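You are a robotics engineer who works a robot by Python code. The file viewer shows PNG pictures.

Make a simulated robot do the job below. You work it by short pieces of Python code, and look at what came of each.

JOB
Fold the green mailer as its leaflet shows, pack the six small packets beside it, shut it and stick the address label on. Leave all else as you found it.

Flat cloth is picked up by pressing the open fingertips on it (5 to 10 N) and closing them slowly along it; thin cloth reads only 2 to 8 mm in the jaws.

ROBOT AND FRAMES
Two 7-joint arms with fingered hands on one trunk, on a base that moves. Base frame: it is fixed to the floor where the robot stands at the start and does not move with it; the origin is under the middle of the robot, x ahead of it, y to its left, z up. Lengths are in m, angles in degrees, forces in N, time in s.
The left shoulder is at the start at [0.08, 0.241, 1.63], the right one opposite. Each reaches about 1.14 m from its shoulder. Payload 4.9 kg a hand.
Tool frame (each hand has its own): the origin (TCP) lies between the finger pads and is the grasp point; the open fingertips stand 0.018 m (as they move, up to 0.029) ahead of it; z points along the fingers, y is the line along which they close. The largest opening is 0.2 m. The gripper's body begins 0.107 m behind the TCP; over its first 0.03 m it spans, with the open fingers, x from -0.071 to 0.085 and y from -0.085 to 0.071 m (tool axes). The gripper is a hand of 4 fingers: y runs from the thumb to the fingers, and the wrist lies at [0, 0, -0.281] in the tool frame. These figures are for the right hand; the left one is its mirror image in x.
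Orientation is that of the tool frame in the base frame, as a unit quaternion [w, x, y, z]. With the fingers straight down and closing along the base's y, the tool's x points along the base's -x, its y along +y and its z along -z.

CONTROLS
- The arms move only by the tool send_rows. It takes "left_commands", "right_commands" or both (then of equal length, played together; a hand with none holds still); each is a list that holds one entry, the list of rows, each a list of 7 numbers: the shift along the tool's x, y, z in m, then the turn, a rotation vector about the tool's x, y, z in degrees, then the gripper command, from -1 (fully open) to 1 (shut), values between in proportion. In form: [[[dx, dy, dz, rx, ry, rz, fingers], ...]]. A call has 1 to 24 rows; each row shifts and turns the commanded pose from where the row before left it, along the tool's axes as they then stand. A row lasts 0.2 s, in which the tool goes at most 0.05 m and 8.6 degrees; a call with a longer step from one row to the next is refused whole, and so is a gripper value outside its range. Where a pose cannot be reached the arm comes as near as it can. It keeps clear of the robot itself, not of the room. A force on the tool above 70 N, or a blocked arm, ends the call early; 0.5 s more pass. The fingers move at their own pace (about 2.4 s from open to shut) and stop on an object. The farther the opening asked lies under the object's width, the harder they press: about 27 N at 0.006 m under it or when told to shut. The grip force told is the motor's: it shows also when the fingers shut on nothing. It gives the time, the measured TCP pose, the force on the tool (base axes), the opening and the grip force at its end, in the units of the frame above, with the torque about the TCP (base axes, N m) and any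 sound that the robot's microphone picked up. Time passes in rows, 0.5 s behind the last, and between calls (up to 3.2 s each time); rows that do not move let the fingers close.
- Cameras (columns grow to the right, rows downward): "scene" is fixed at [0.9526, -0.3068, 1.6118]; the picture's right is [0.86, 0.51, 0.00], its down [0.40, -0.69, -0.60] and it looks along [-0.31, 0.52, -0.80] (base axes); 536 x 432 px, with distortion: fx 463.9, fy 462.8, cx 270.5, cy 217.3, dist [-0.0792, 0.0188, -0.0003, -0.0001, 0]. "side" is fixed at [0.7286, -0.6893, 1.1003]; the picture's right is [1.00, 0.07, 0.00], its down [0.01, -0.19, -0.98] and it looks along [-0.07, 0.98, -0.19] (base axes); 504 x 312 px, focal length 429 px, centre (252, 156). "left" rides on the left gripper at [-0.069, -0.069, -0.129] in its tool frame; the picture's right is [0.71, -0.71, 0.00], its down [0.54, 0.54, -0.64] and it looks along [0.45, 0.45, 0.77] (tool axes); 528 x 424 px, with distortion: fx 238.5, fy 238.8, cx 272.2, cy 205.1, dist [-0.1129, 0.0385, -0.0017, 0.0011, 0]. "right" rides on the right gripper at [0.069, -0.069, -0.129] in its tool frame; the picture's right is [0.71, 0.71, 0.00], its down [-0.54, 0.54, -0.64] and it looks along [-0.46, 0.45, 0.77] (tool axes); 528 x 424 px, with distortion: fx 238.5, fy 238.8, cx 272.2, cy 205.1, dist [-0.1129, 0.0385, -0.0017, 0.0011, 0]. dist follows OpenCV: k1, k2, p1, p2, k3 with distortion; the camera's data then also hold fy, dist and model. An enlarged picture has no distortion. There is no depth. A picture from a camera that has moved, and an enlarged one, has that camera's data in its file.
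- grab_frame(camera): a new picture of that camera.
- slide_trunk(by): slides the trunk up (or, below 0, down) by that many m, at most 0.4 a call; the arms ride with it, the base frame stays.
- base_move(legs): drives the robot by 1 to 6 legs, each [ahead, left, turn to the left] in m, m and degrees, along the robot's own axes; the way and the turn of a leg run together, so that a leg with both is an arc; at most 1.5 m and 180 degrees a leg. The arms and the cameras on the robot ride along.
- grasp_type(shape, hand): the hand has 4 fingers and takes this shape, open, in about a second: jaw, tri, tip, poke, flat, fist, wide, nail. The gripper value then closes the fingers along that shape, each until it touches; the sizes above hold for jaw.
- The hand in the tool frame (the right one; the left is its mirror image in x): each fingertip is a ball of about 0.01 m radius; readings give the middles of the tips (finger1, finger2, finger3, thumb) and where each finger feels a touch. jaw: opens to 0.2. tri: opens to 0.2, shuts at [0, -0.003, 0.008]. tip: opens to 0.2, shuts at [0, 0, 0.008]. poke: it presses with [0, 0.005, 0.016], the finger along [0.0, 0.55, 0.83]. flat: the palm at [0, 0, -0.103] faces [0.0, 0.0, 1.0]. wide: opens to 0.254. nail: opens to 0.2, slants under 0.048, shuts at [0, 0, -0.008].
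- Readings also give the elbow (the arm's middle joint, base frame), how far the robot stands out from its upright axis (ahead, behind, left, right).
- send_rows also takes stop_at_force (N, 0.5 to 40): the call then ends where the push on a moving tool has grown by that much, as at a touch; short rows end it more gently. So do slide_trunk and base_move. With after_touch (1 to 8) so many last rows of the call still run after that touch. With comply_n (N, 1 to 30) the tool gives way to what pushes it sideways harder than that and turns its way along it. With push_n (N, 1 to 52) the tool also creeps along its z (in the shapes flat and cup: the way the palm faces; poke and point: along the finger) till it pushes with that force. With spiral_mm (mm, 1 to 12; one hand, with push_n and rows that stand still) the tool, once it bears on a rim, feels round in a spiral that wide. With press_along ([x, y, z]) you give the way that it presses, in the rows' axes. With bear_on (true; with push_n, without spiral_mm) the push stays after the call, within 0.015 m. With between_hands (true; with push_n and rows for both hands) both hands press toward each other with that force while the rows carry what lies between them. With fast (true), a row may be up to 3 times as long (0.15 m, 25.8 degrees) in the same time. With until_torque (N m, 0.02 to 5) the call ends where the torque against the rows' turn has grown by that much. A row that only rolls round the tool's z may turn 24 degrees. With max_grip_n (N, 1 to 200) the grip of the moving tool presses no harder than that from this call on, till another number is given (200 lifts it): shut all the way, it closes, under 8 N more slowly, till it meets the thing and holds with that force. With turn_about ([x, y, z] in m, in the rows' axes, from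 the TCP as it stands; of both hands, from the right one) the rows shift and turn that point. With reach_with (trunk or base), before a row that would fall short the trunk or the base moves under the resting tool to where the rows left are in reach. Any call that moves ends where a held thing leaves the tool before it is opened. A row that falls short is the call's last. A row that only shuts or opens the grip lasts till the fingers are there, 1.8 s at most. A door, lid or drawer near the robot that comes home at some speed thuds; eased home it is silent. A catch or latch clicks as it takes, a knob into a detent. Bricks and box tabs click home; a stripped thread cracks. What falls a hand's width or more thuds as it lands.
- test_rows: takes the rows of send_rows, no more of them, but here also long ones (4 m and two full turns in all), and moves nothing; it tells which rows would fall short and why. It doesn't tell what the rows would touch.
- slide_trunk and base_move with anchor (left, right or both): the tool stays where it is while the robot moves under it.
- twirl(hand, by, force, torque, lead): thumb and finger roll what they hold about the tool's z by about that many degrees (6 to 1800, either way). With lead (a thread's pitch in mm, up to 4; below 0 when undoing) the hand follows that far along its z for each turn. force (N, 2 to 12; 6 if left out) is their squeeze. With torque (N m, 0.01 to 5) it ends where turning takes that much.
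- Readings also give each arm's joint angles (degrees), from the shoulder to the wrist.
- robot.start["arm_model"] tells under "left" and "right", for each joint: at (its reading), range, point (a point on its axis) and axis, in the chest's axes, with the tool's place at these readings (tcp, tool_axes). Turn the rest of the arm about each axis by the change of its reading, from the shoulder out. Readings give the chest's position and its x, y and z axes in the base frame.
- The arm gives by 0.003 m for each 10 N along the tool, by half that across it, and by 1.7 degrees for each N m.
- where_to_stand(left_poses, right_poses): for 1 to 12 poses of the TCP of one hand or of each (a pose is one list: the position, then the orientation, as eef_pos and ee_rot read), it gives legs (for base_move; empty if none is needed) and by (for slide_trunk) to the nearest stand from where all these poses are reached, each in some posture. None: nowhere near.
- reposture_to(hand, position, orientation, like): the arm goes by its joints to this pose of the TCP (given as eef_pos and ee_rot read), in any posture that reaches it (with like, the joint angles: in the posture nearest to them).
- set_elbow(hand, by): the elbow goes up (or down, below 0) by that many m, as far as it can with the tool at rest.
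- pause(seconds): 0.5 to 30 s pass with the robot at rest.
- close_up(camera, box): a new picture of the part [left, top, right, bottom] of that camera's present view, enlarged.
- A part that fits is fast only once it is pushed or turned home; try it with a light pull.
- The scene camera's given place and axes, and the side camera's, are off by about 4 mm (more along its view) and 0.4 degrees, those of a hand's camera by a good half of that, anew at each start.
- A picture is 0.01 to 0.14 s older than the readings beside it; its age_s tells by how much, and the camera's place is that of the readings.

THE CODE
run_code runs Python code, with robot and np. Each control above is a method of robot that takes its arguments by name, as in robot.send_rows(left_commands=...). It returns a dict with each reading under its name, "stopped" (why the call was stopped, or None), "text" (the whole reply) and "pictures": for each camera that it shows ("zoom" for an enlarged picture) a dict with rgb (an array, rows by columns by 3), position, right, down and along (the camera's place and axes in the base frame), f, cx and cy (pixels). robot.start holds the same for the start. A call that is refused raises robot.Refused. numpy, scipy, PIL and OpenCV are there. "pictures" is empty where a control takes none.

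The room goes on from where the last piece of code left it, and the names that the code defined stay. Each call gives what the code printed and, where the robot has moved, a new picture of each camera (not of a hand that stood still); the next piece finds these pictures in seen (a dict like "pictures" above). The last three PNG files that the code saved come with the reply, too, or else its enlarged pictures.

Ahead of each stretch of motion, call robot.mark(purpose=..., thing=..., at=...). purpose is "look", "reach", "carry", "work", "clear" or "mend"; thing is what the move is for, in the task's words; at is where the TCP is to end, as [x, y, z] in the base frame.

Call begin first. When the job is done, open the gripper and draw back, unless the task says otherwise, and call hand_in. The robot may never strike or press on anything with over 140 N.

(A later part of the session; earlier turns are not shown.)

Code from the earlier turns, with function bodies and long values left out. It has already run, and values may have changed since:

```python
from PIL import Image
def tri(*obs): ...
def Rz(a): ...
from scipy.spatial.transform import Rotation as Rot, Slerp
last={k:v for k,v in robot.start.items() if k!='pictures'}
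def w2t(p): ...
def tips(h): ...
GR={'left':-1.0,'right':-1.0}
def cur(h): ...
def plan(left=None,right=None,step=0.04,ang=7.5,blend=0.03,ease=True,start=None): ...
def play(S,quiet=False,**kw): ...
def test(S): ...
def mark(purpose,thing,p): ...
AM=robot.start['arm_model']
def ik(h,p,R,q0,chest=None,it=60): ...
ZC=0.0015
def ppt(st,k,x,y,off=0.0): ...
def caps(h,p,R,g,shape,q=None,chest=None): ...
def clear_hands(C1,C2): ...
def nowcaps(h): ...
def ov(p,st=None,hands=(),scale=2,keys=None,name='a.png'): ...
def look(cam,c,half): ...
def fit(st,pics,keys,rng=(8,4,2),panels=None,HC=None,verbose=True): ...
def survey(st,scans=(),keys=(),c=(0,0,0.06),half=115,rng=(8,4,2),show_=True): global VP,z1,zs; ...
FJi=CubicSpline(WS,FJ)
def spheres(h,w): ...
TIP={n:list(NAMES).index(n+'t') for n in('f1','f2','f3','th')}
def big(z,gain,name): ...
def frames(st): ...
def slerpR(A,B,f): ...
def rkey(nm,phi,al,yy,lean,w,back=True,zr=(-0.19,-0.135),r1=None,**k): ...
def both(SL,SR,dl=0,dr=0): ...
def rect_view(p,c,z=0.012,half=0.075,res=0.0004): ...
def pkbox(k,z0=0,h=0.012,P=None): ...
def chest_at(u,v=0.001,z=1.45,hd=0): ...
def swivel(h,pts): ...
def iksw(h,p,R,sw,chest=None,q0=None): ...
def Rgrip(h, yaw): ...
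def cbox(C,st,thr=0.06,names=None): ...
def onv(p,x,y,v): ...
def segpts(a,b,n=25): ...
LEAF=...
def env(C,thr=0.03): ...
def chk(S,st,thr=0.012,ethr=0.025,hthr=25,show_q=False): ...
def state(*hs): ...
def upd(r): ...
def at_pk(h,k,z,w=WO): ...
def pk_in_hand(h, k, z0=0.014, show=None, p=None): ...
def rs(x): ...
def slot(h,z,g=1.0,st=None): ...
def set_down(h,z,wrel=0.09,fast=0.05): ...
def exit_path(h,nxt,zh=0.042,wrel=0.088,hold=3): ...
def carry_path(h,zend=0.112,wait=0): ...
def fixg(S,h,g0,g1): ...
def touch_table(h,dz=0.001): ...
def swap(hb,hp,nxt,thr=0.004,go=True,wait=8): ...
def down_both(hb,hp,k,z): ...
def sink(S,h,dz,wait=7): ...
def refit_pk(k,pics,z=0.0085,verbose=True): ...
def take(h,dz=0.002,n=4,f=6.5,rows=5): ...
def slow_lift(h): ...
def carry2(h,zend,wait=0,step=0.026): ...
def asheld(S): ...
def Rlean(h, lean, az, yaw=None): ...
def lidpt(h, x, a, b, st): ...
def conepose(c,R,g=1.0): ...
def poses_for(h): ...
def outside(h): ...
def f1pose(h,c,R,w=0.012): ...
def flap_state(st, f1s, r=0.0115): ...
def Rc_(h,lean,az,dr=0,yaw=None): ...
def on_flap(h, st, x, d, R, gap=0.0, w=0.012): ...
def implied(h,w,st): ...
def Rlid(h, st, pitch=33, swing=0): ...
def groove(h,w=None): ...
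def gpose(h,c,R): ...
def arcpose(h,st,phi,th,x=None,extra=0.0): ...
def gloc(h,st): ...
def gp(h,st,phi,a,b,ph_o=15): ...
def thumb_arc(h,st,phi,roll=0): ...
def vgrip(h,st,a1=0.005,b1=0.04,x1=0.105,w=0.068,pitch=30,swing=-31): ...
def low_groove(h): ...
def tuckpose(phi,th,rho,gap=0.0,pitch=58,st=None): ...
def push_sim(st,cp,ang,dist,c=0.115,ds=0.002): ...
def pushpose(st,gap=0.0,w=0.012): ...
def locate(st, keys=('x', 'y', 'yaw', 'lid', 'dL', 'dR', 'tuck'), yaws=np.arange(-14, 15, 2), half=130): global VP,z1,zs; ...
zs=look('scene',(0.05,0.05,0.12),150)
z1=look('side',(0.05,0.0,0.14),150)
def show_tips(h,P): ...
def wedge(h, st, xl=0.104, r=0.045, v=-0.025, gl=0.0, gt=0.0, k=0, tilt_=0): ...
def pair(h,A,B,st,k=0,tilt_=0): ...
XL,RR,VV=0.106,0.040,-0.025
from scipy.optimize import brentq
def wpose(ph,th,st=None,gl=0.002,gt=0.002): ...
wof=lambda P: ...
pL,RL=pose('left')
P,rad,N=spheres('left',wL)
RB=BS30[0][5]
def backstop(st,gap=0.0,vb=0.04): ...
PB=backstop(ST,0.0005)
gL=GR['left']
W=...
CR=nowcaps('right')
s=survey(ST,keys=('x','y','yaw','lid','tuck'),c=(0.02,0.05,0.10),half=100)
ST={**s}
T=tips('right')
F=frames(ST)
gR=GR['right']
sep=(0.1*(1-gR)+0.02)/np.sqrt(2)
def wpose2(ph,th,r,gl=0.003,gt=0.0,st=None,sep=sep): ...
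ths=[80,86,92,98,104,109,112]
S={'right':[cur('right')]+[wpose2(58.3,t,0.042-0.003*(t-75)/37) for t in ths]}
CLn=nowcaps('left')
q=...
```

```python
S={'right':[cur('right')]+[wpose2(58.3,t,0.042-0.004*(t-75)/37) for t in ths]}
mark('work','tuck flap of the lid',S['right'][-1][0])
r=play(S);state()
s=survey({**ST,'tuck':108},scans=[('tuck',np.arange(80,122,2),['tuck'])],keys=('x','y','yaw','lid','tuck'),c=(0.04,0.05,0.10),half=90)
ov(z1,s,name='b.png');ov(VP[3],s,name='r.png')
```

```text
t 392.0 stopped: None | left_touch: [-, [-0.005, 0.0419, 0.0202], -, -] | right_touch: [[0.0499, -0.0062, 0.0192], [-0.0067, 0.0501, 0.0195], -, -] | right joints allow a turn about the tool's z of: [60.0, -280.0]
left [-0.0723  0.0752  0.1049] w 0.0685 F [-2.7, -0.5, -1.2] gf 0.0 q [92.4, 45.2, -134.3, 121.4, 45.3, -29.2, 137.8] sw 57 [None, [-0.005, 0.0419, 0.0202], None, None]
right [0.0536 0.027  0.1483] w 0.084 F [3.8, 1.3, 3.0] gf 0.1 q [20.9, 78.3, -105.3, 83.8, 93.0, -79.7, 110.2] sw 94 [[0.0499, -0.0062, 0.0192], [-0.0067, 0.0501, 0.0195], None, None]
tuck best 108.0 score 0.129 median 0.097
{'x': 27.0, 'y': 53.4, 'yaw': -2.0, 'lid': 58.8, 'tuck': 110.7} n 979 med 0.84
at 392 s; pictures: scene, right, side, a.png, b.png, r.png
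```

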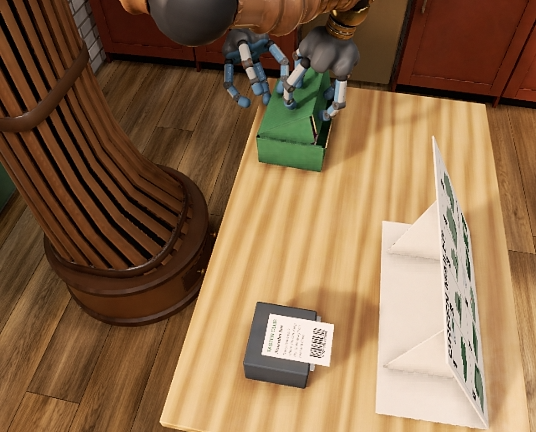

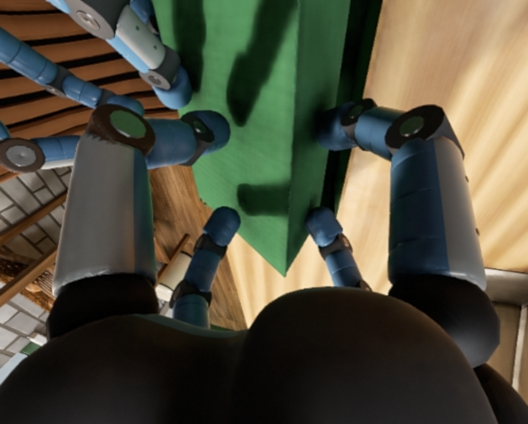

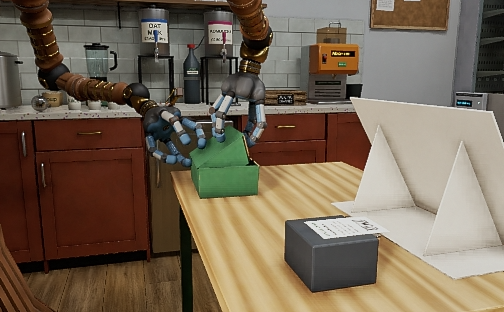

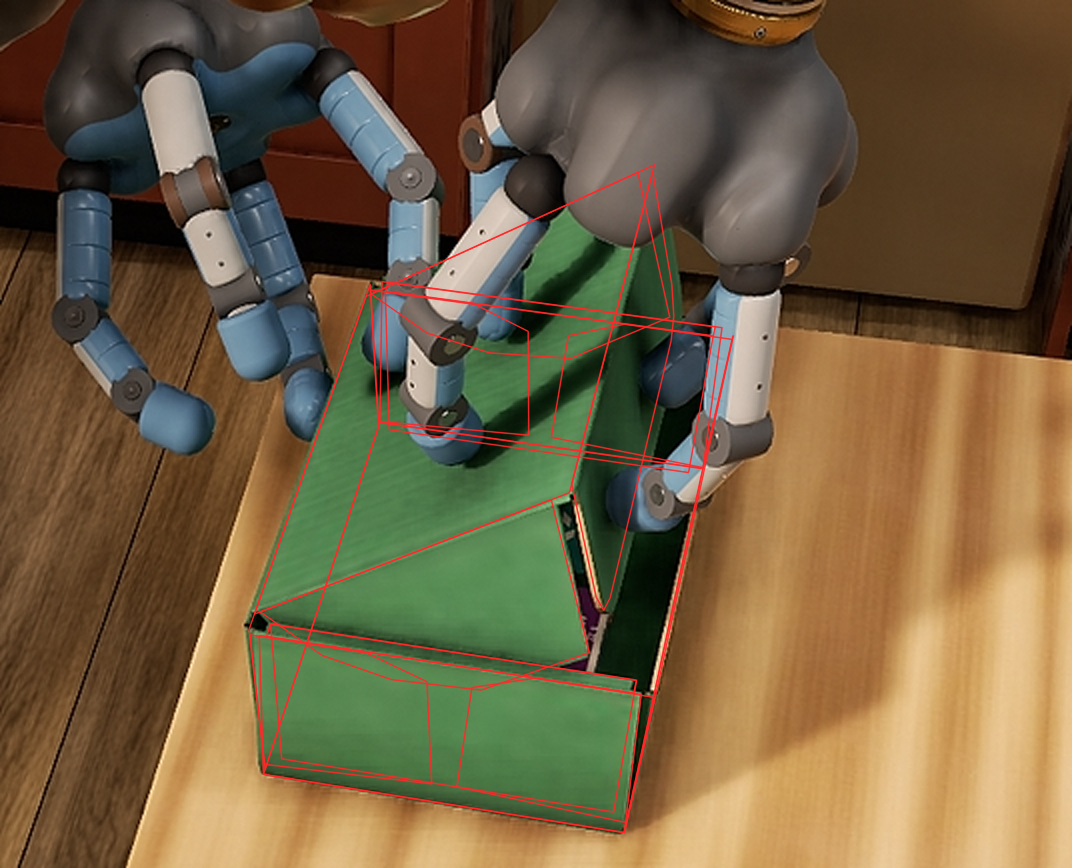

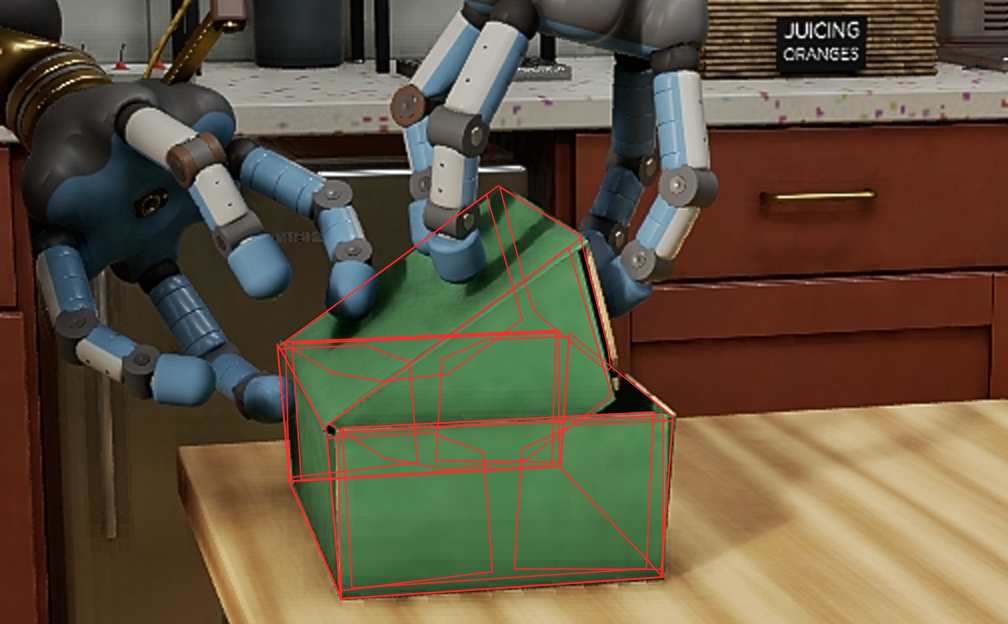

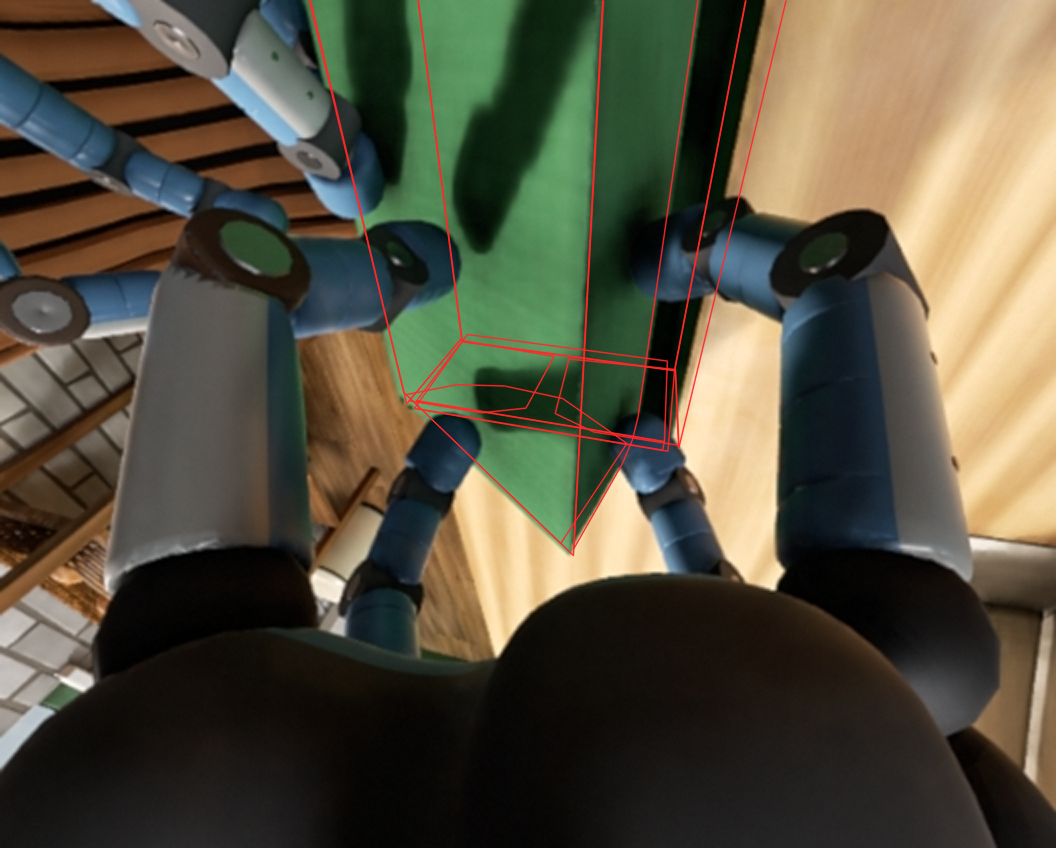

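```python
ST={**s}
T=tips('right');F=frames(ST)
for nm,t in zip(('f1','f2','f3','th'),T):
    o=[]
    for k in('lid','tuck'):
        R,tt=F[k];Q=R.T@(t-tt);o.append((k,round(float(-Q[0]-(0.156 if k=='lid' else 0.305)),4),round(float(Q[1]),4),round(float(-(Q[2]-ZC)),4)))
    print(nm,t.round(4),o)
def wpose3(ph,x,zB,gl=0.0,st=None):
    st={**(st or ST),'lid':ph};A=ppt(st,'lid',-0.156-x,VV,-(0.0125+gl));eu=Rz(np.radians(st['yaw']))[:,0]
    dz=zB-A[2];B=A+eu*np.sqrt(sep**2-dz**2)+np.array([0,0,dz]);p,R,g=pair('right',A,B,st,0);return (p,R,gR)
seq=[(61,111),(64.5,110),(68,108),(71,105)]
S1=[wpose2(ph,th,0.038,gl=0.001) for ph,th in seq]
def AB(Pp):
    Q,_,_=spheres('right',0.1*(1-gR));Q=Q@Pp[1].T+Pp[0];A=(Q[TIP['f3']]+Q[TIP['th']])/2;B=(Q[TIP['f1']]+Q[TIP['f2']])/2;Rb,tb=frames(ST)['base'];return (Rb.T@(A-tb)).round(4),(Rb.T@(B-tb)).round(4)
for Pp in S1:print(AB(Pp))
A=AB(S1[-1])[0];Rl,tl=frames({**ST,'lid':71})['lid'];Rb,tb=frames(ST)['base'];xA=-(Rl.T@(Rb@A+tb-tl))[0]-0.156;print(xA)
seq2=[(74,0.0995),(77.5,0.099),(81,0.099),(84.5,0.099),(88,0.099),(91,0.099),(93,0.099)]
S2=[wpose3(ph,xA+0.002,zB) for ph,zB in seq2]
q=last['right_joint angles']
for (ph,th),Pp in zip(seq+[(a,88) for a,b in seq2],S1+S2):
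    q,e=ik('right',Pp[0],Pp[1],q,None,200);C=caps('right',*Pp,'jaw',q);cb=cbox(C,{**ST,'lid':ph,'tuck':th},0.015)
    print(ph,AB(Pp),q.round(),round(e,4),{k:v for k,v in cb.items() if k in('f1d:front','f1d:tuck','f1t:lid','f1d:lid')},clear_hands(CLn,C))
```

```text
f1 [0.089  0.0623 0.1312] [('lid', 0.1469, 0.0111, -0.0398), ('tuck', 0.038, 0.0111, 0.0121)]
f2 [ 0.0847 -0.0107  0.1315] [('lid', 0.1457, -0.062, -0.0386), ('tuck', 0.0373, -0.062, 0.0105)]
f3 [ 0.0148 -0.0077  0.1496] [('lid', 0.0985, -0.0615, 0.016), ('tuck', 0.0029, -0.0615, -0.0529)]
th [0.0187 0.0646 0.1493] [('lid', 0.0993, 0.0109, 0.0151), ('tuck', 0.0035, 0.0109, -0.0518)]
(array([-0.0066, -0.025 ,  0.1442]), array([ 0.0637, -0.025 ,  0.1256]))
(array([-0.0022, -0.025 ,  0.1399]), array([ 0.0668, -0.025 ,  0.117 ]))
(array([ 0.0025, -0.025 ,  0.1355]), array([ 0.07  , -0.025 ,  0.1084]))
(array([ 0.0072, -0.025 ,  0.1318]), array([ 0.0732, -0.025 ,  0.1013]))
0.10191832375120638
61 (array([-0.0066, -0.025 ,  0.1442]), array([ 0.0637, -0.025 ,  0.1256])) [  20.   78. -105.   81.   93.  -80.  108.] 0.0 {'f1d:tuck': 2} (26, 'f1m/thm')
64.5 (array([-0.0022, -0.025 ,  0.1399]), array([ 0.0668, -0.025 ,  0.117 ])) [  18.   76. -105.   76.   96.  -82.  104.] 0.0 {'f1d:tuck': 2} (28, 'f1m/thm')
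68 (array([ 0.0025, -0.025 ,  0.1355]), array([ 0.07  , -0.025 ,  0.1084])) [  16.   75. -104.   70.   99.  -84.  100.] 0.0 {'f1d:tuck': 2} (31, 'f1m/thm')
71 (array([ 0.0072, -0.025 ,  0.1318]), array([ 0.0732, -0.025 ,  0.1013])) [  14.   74. -103.   64.  101.  -86.   97.] 0.0 {'f1d:front': 10, 'f1d:tuck': 2} (34, 'f1m/thm')
74 (array([ 0.012 , -0.025 ,  0.1268]), array([ 0.0794, -0.025 ,  0.0995])) [  15.   75. -104.   66.   99.  -84.   98.] 0.0 {'f1d:front': 8, 'f1d:tuck': -2} (36, 'f1m/thm')
77.5 (array([ 0.0146, -0.025 ,  0.121 ]), array([ 0.084, -0.025,  0.099])) [  17.   75. -105.   71.   96.  -81.  101.] 0.0 {'f1d:front': 8, 'f1d:tuck': 4} (35, 'f1m/thm')
81 (array([ 0.0169, -0.025 ,  0.115 ]), array([ 0.0879, -0.025 ,  0.099 ])) [  18.   76. -106.   76.   92.  -77.  105.] 0.0 {'f1d:front': 9, 'f1d:tuck': 9} (35, 'f1m/thm')
84.5 (array([ 0.0189, -0.025 ,  0.1089]), array([ 0.0909, -0.025 ,  0.099 ])) [  20.   77. -108.   81.   87.  -74.  110.] 0.0 {'f1d:front': 11, 'f1d:lid': 14, 'f1t:lid': 15, 'f1d:tuck': 13} (34, 'f1m/thm')
88 (array([ 0.0204, -0.025 ,  0.1027]), array([ 0.0931, -0.025 ,  0.099 ])) [  21.   78. -110.   85.   82.  -71.  115.] 0.0 {'f1d:front': 12} (32, 'f1m/thm')
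91 (array([ 0.0215, -0.025 ,  0.0974]), array([ 0.0942, -0.025 ,  0.099 ])) [  21.   79. -111.   89.   77.  -68.  119.] 0.0 {'f1d:front': 13} (27, 'f1m/thp')
93 (array([ 0.022 , -0.025 ,  0.0937]), array([ 0.0945, -0.025 ,  0.099 ])) [  22.   79. -112.   91.   73.  -67.  122.] 0.0 {'f1d:front': 13} (23, 'f1m/thp')
at 392 s; pictures: none, as the robot has not moved
```

```python
S={'right':[cur('right')]+S1+S2[:2]}
mark('work','lid, tuck flap into the front wall',S2[-1][0])
r=play(S);state()
s=survey({**ST,'lid':77,'tuck':92},keys=('x','y','yaw','lid','tuck'),c=(0.04,0.05,0.08),half=80)
ov(z1,s,name='b.png');big(zs,1.3,'c.png')
```

```text
t 393.7 stopped: None | left_touch: [-, [-0.0075, 0.042, 0.0197], -, -] | right_touch: [[0.05, -0.0053, 0.0199], -, [-0.0516, 0.0055, 0.0193], -] | right joints allow a turn about the tool's z of: [70.0, -270.0]
left [-0.0712  0.0762  0.1063] w 0.0679 F [-1.2, 0.8, -1.0] gf 0.1 q [92.4, 45.2, -134.0, 121.8, 45.2, -29.5, 137.9] sw 57 [None, [-0.0075, 0.042, 0.0197], None, None]
right [0.0769 0.0271 0.1196] w 0.0831 F [-0.4, 0.4, 4.0] gf 0.1 q [17.1, 76.0, -105.2, 72.7, 96.2, -80.9, 102.0] sw 94 [[0.05, -0.0053, 0.0199], None, [-0.0516, 0.0055, 0.0193], None]
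{'x': 31.1, 'y': 53.7, 'yaw': -2.5, 'lid': 75.3, 'tuck': 94.4} n 950 med 0.74
at 394 s; pictures: scene, right, side, a.png, b.png, c.png
```

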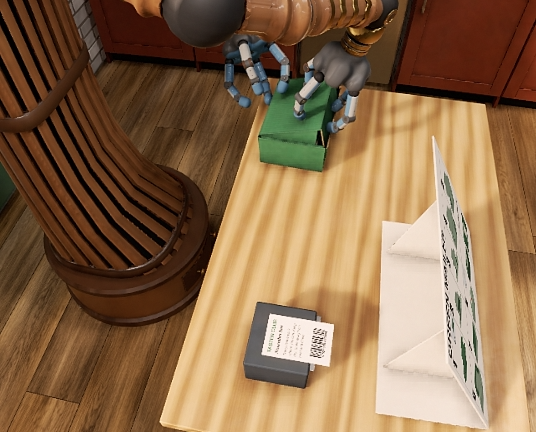

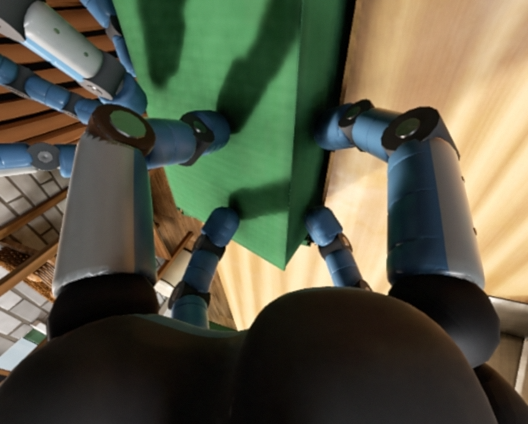

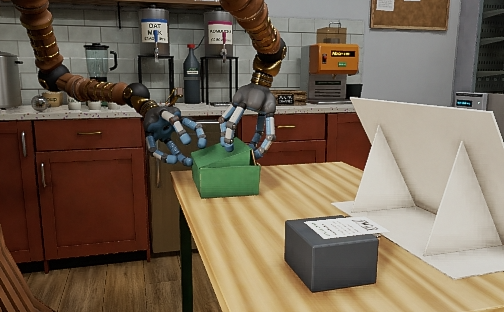

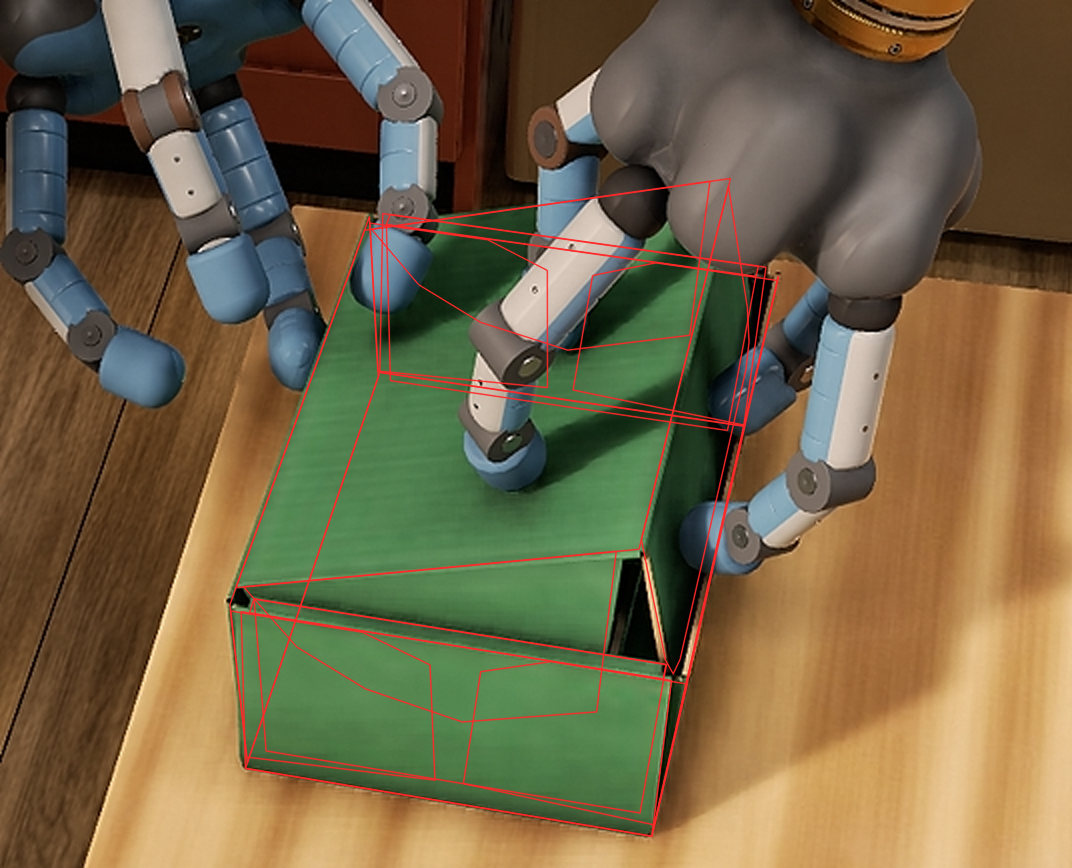

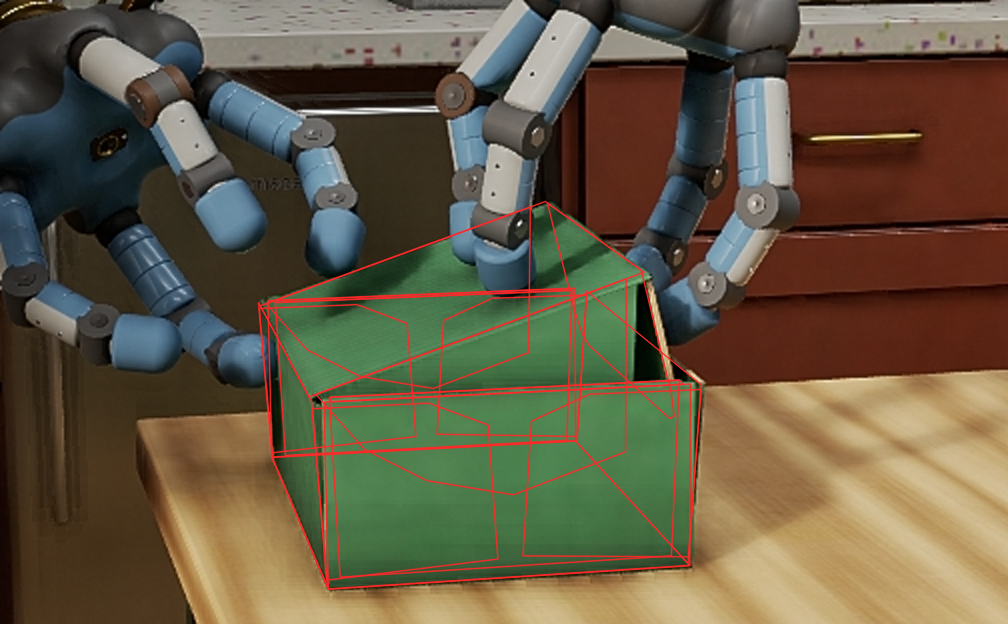

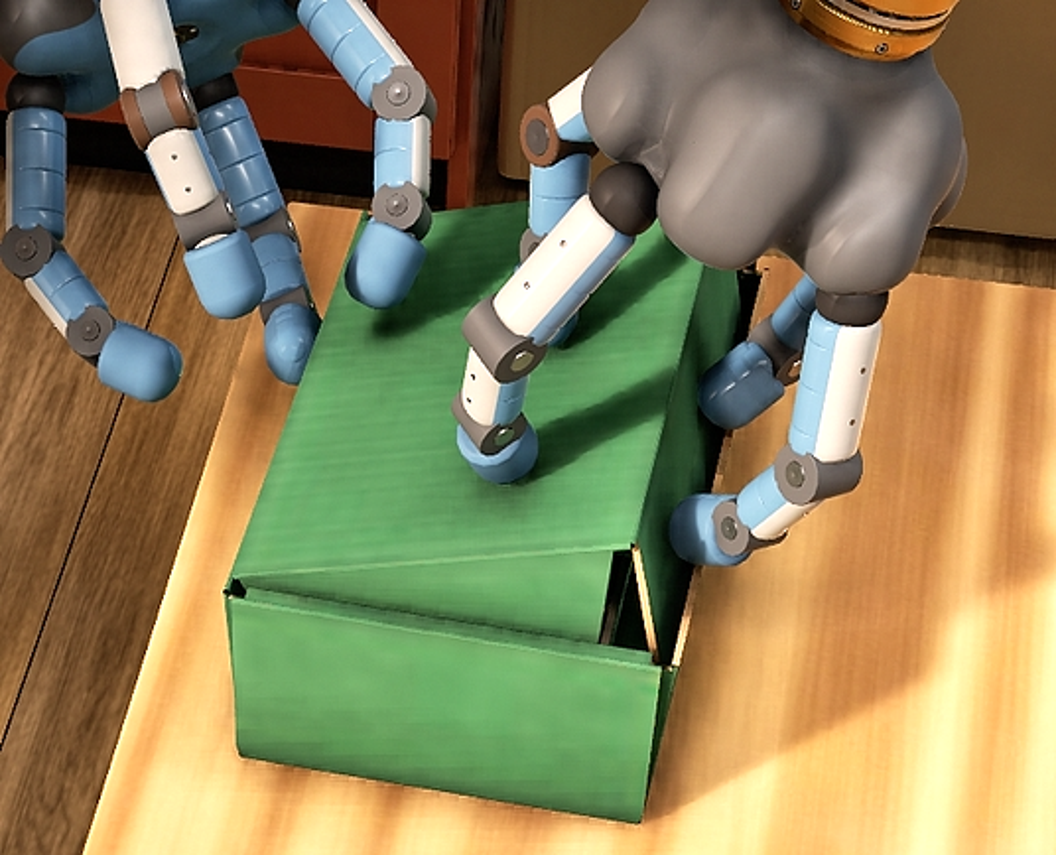

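```python
s=fit(s,VP,['x','y','yaw','lid','tuck','back','front'],rng=(4,2));ST={**s}
A,B=AB(cur('right'));print(A,B)
Rl,tl=frames(ST)['lid'];Rb,tb=frames(ST)['base'];Q=Rl.T@(Rb@A+tb-tl);xA=-Q[0]-0.156;print(xA,Q[1],Q[2]-ZC)
f0=180-ST['back']
S2=[wpose3(f0-a,xA+0.001*i,0.0995) for i,a in enumerate((13.5,10,6.5,3.5,1,-0.7,-1.5))]
for Pp in S2:print(AB(Pp),clear_hands(nowcaps('left'),caps('right',*Pp,'jaw',last['right_joint angles'])))
```

```text
{'x': 31.0, 'y': 53.7, 'yaw': -2.6, 'lid': 75.1, 'tuck': 94.3, 'back': 86.6, 'front': 85.1} n 936 med 0.71
[ 0.0099 -0.025   0.1232] [ 0.0791 -0.0241  0.1008]
0.10033246442215207 -0.024999999999999994 -0.01200552574439289
(array([ 0.013 , -0.025 ,  0.1159]), array([ 0.0839, -0.025 ,  0.0995])) (35, 'f1m/thm')
(array([ 0.016 , -0.025 ,  0.1103]), array([ 0.0879, -0.025 ,  0.0995])) (36, 'f1m/thm')
(array([ 0.0186, -0.025 ,  0.1044]), array([ 0.0912, -0.025 ,  0.0995])) (34, 'f1m/thm')
(array([ 0.0208, -0.025 ,  0.0991]), array([ 0.0935, -0.025 ,  0.0995])) (31, 'f1m/thp')
(array([ 0.0225, -0.025 ,  0.0947]), array([ 0.095 , -0.025 ,  0.0995])) (27, 'f1m/thp')
(array([ 0.0239, -0.025 ,  0.0916]), array([ 0.0962, -0.025 ,  0.0995])) (25, 'f1m/thp')
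(array([ 0.025 , -0.025 ,  0.0901]), array([ 0.0971, -0.025 ,  0.0995])) (24, 'f1m/thp')
at 394 s; pictures: none, as the robot has not moved
```

```python
S={'right':[cur('right')]+S2}
mark('work','lid, pressed shut',S2[-1][0])
r=play(S,stop_at_force=20);state()
s=survey({**ST,'lid':93,'tuck':84},keys=('x','y','yaw','lid','back','front'),c=(0.04,0.05,0.06),half=75)
big(z1,1.3,'b.png');big(zs,1.2,'c.png');print(AB(cur('right')))
```

```text
t 395.7 stopped: None | right_touch: [-, -, [-0.0492, -0.0046, 0.0189], [-0.006, -0.054, 0.0187]] | right joints allow a turn about the tool's z of: [90.0, -300.0]
left [-0.0714  0.0758  0.1062] w 0.0686 F [-0.8, -0.1, 0.1] gf 0.0 q [92.3, 45.2, -134.2, 121.4, 45.3, -29.1, 137.6] sw 57 None
right [0.0894 0.0255 0.1024] w 0.0844 F [-1.2, -0.1, 4.3] gf 0.0 q [22.5, 78.9, -113.1, 93.5, 68.5, -66.5, 126.5] sw 99 [None, None, [-0.0492, -0.0046, 0.0189], [-0.006, -0.054, 0.0187]]
{'x': 31.3, 'y': 53.2, 'yaw': -2.4, 'lid': 94.0, 'back': 86.4, 'front': 86.0} n 1155 med 0.7
(array([ 0.0245, -0.0254,  0.0897]), array([ 0.0966, -0.0255,  0.0992]))
at 396 s; pictures: scene, right, side, a.png, b.png, c.png
```

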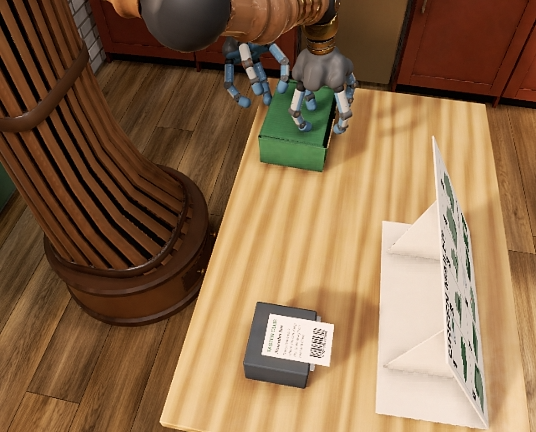

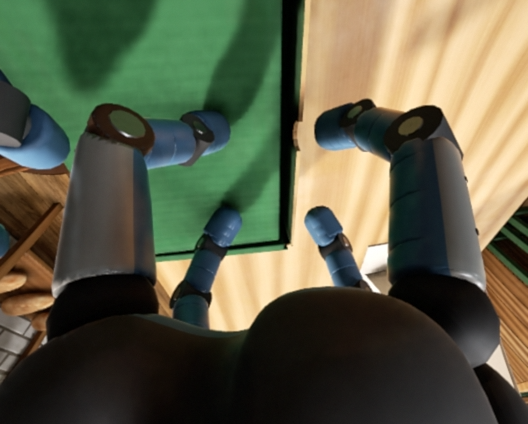

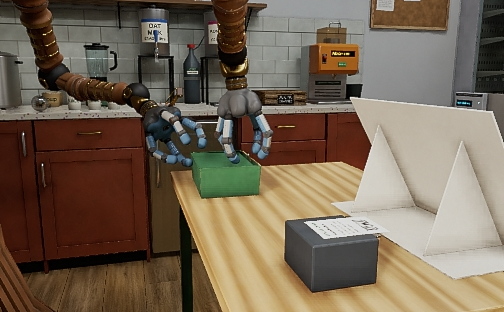

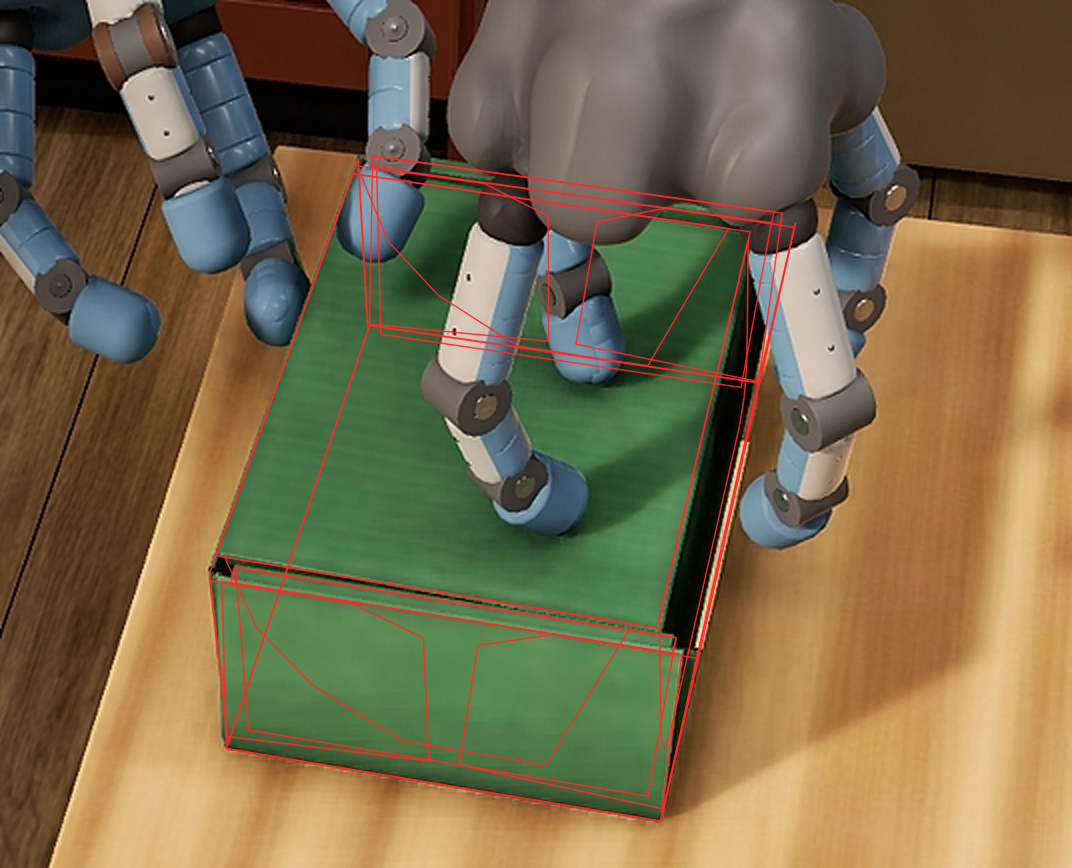

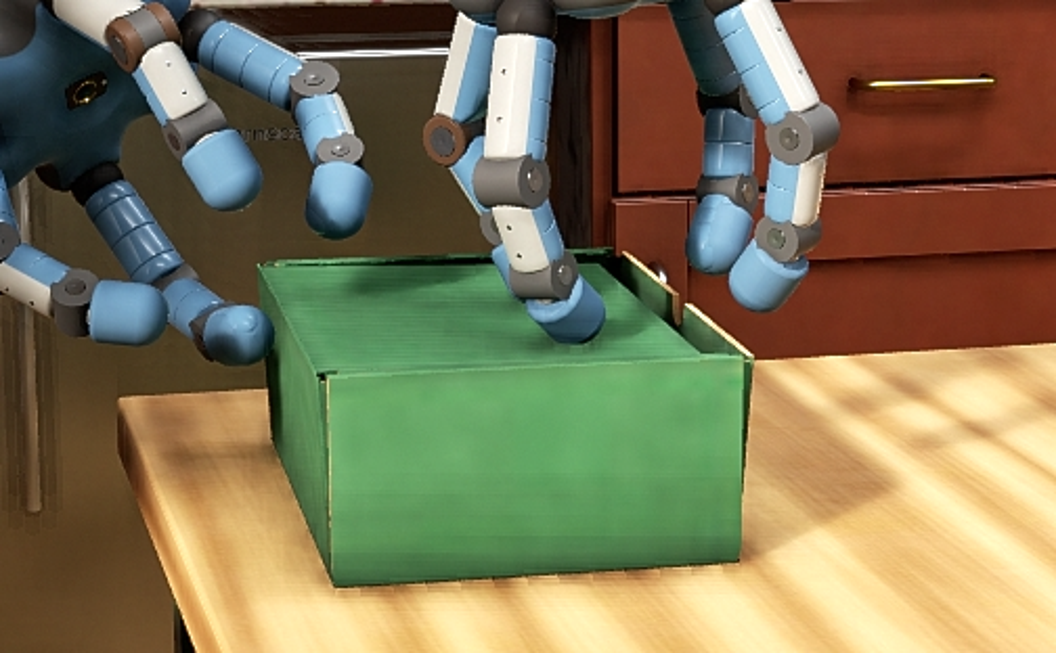

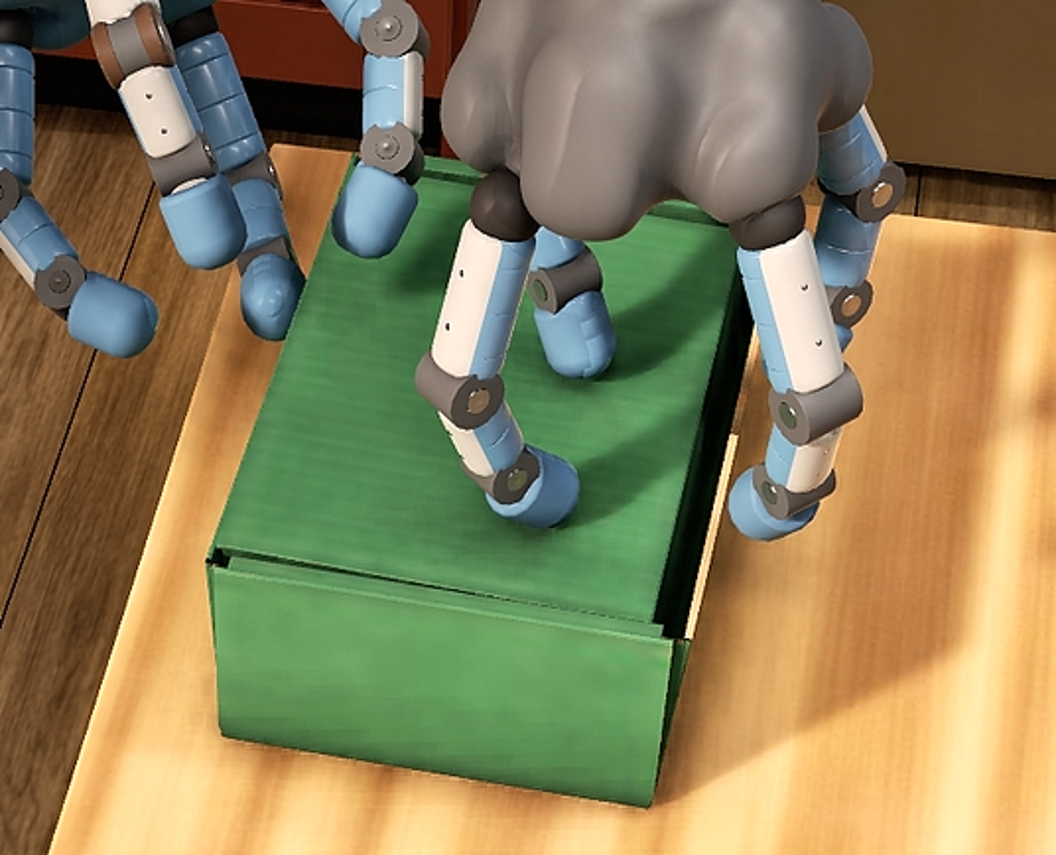

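```python
ST={**s,'tuck':80}
za=look('scene',(0.10,-0.53,0.075),62);zb=look('side',(0.10,-0.53,0.07),85)
big(za,1.0,'a.png');big(zb,1.0,'b.png')
import glob;print(sorted(glob.glob('*.png')))
```

```text
['a.png', 'b.png', 'c.png', 'l.png', 'leaf.png', 'leaf2.png', 'r.png', 'top.png', 'topall.png', 'topb.png']
at 396 s; pictures: a.png, b.png
```

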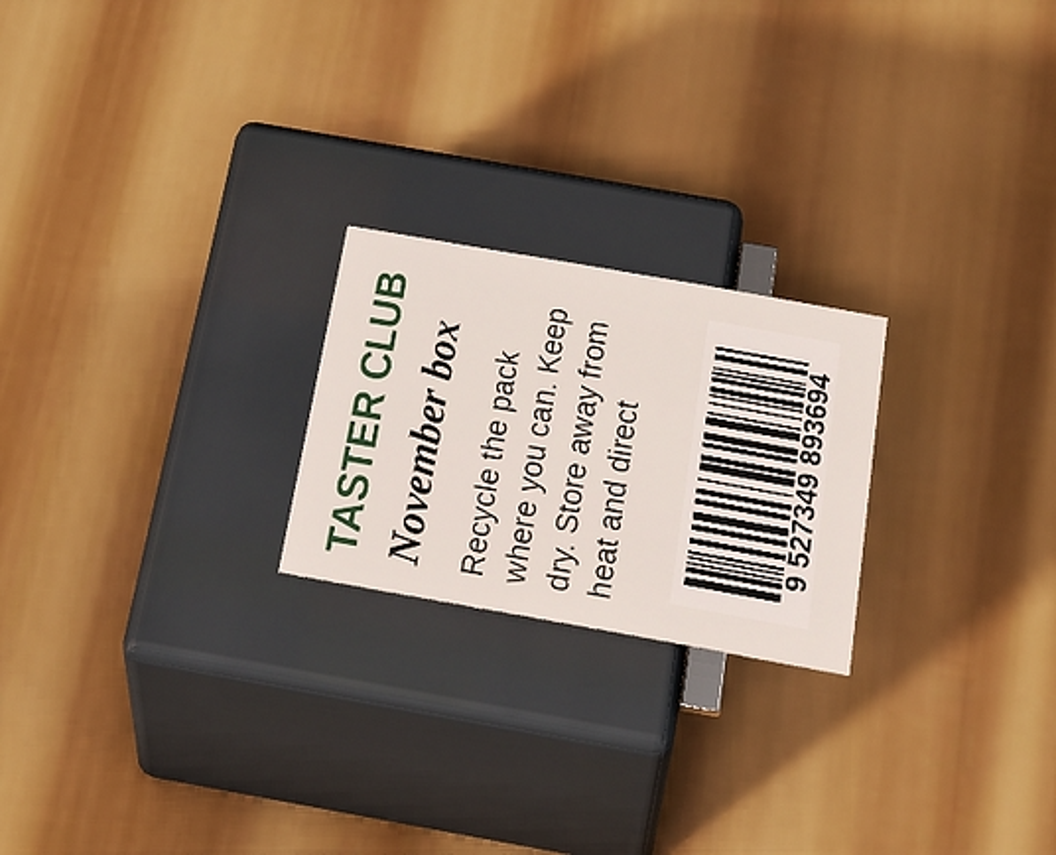

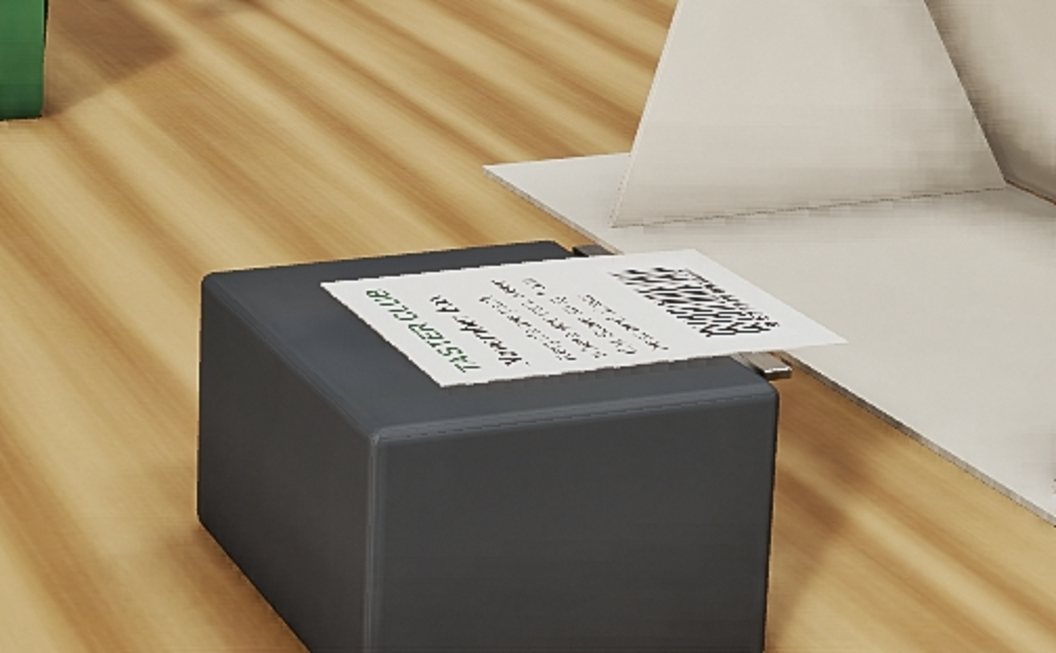

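View /tmp/leaf.png

```text
The path /tmp/leaf.png does not exist. Please provide a valid path.
```

```python
import os;print(os.getcwd())
ka=za['rgb'].shape[1]/1056;kb=zb['rgb'].shape[1]/1056
ca={'backL':(348,226),'frontL':(888,318),'frontR':(850,675),'backR':(279,573),'barR':(720,710),'barL':(777,248)}
cb_={'backL':(320,282),'frontL':(693,249),'frontR':(848,343),'backR':(442,387),'barR':(791,368),'barL':(598,245)}
LAB={}
for k in ca:
    X,e=tri((za,ca[k][0]*ka-0.5,ca[k][1]*ka-0.5),(zb,cb_[k][0]*kb-0.5,cb_[k][1]*kb-0.5));LAB[k]=w2t(X);print(k,LAB[k].round(4),e)
for k,p in {'dispBR':((126,648),(373,438)),'dispFR':((668,748),(777,388)),'dispBL':((243,125),(205,274))}.items():
    X,e=tri((za,p[0][0]*ka,p[0][1]*ka),(zb,p[1][0]*kb,p[1][1]*kb));print(k,w2t(X).round(4),e)
Image.open('leaf2.png').save('a.png');Image.open('leaf.png').save('b.png')
```

```text
/workdir/runs/start0
backL [ 0.0547 -0.493   0.0757] [0.0005, 0.0005]
frontL [ 0.1691 -0.4924  0.0744] [0.0007, 0.0007]
frontR [ 0.1695 -0.5683  0.0739] [0.0007, 0.0007]
backR [ 0.0551 -0.5689  0.0745] [0.0006, 0.0006]
barR [ 0.1453 -0.5799  0.0741] [0.0008, 0.0008]
barL [ 0.1448 -0.4811  0.0742] [0.0011, 0.0011]
dispBR [ 0.0283 -0.5886  0.072 ] [0.0007, 0.0007]
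dispFR [ 0.1364 -0.5887  0.0727] [0.0006, 0.0006]
dispBL [ 0.0285 -0.4735  0.0737] [0.0009, 0.0009]
at 396 s; pictures: a.png, b.png
```

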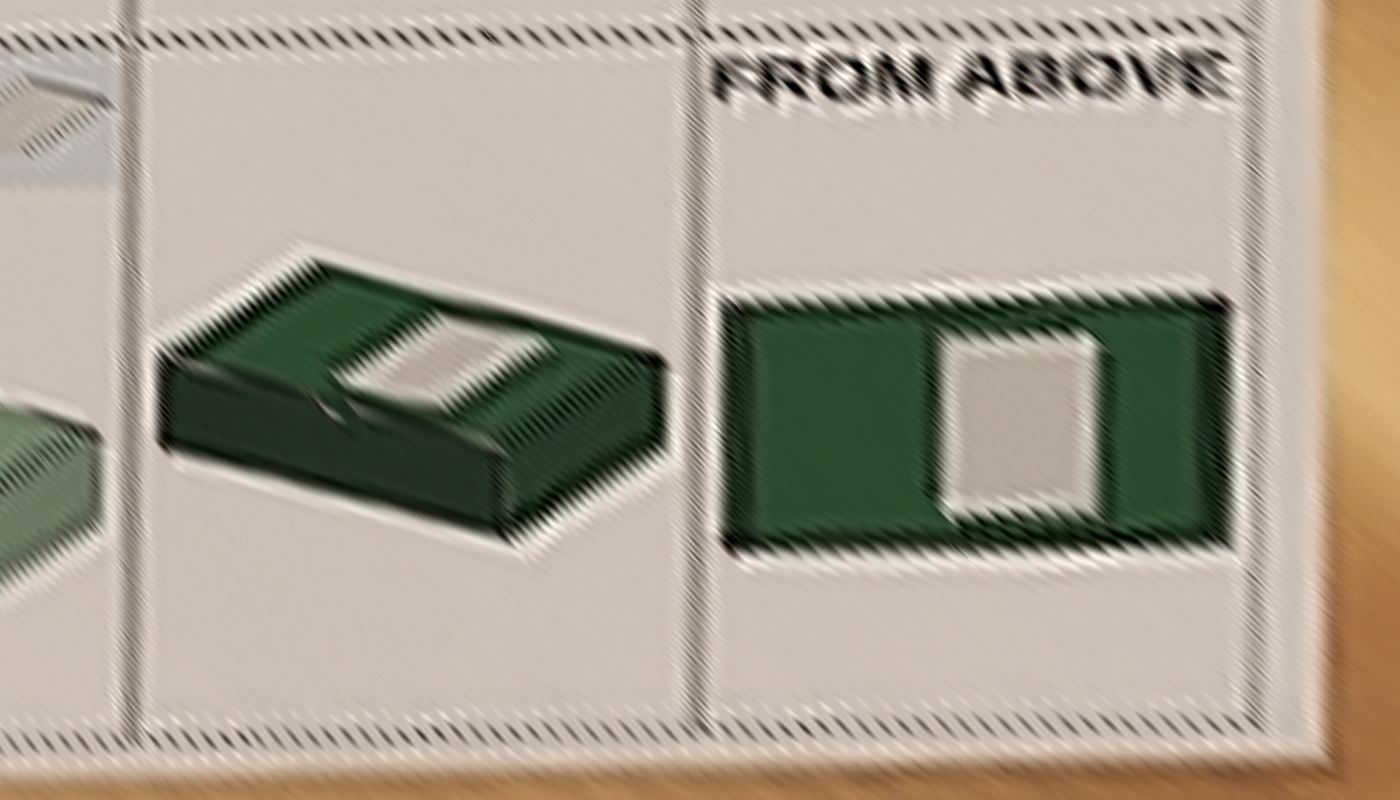

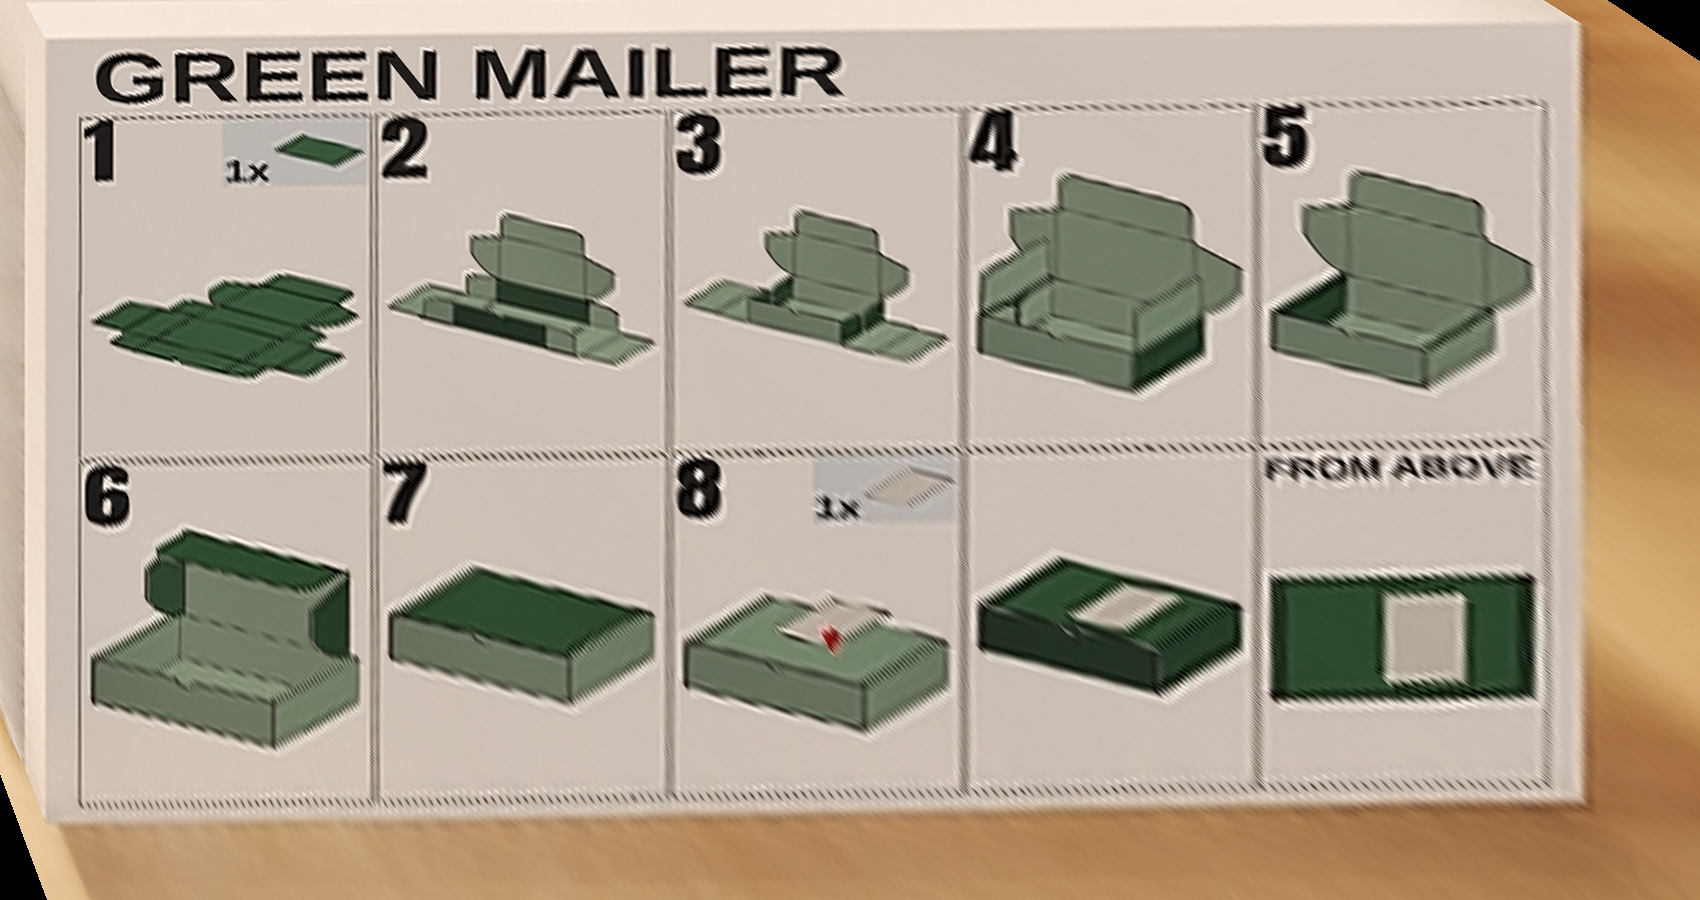

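```python
print([np.round(a,4) for a in FJi(0.012)],[np.round(a,4) for a in FJi(0.04)])
print({k:last[k] for k in last if 'chest' in k or 'stands' in k or 'base' in k or 'trunk' in k})
print(AM['right']['range']);print(LEAF.min(0),LEAF.max(0))
```

```text
[array([ 0.055, -0.112]), array([ 0.0564, -0.046 ]), array([ 0.0358, -0.0088]), array([0.016, 0.008])] [array([ 0.055, -0.112]), array([ 0.0678, -0.0473]), array([ 0.0499, -0.0087]), array([0.03 , 0.008])]
{'trunk travel left (down, up)': [-0.443, 0.397], 'stands out': [0.742, 0.3, 0.63, 0.454], 'chest position': [-0.0004, 0.2952, 1.4266], 'chest axes': [[0.9435, 0.3315, -0.0033], [-0.3315, 0.9435, -0.0009], [0.0029, 0.0019, 1.0]]}
[[-107.0, 107.0], [-66.0, 124.0], [-147.0, 147.0], [2.0, 147.0], [-164.0, 164.0], [-115.0, 115.0], [-172.0, 172.0]]
[ 0.254 -0.61   0.   ] [ 0.41  -0.19   0.264]
at 396 s; pictures: none, as the robot has not moved
```

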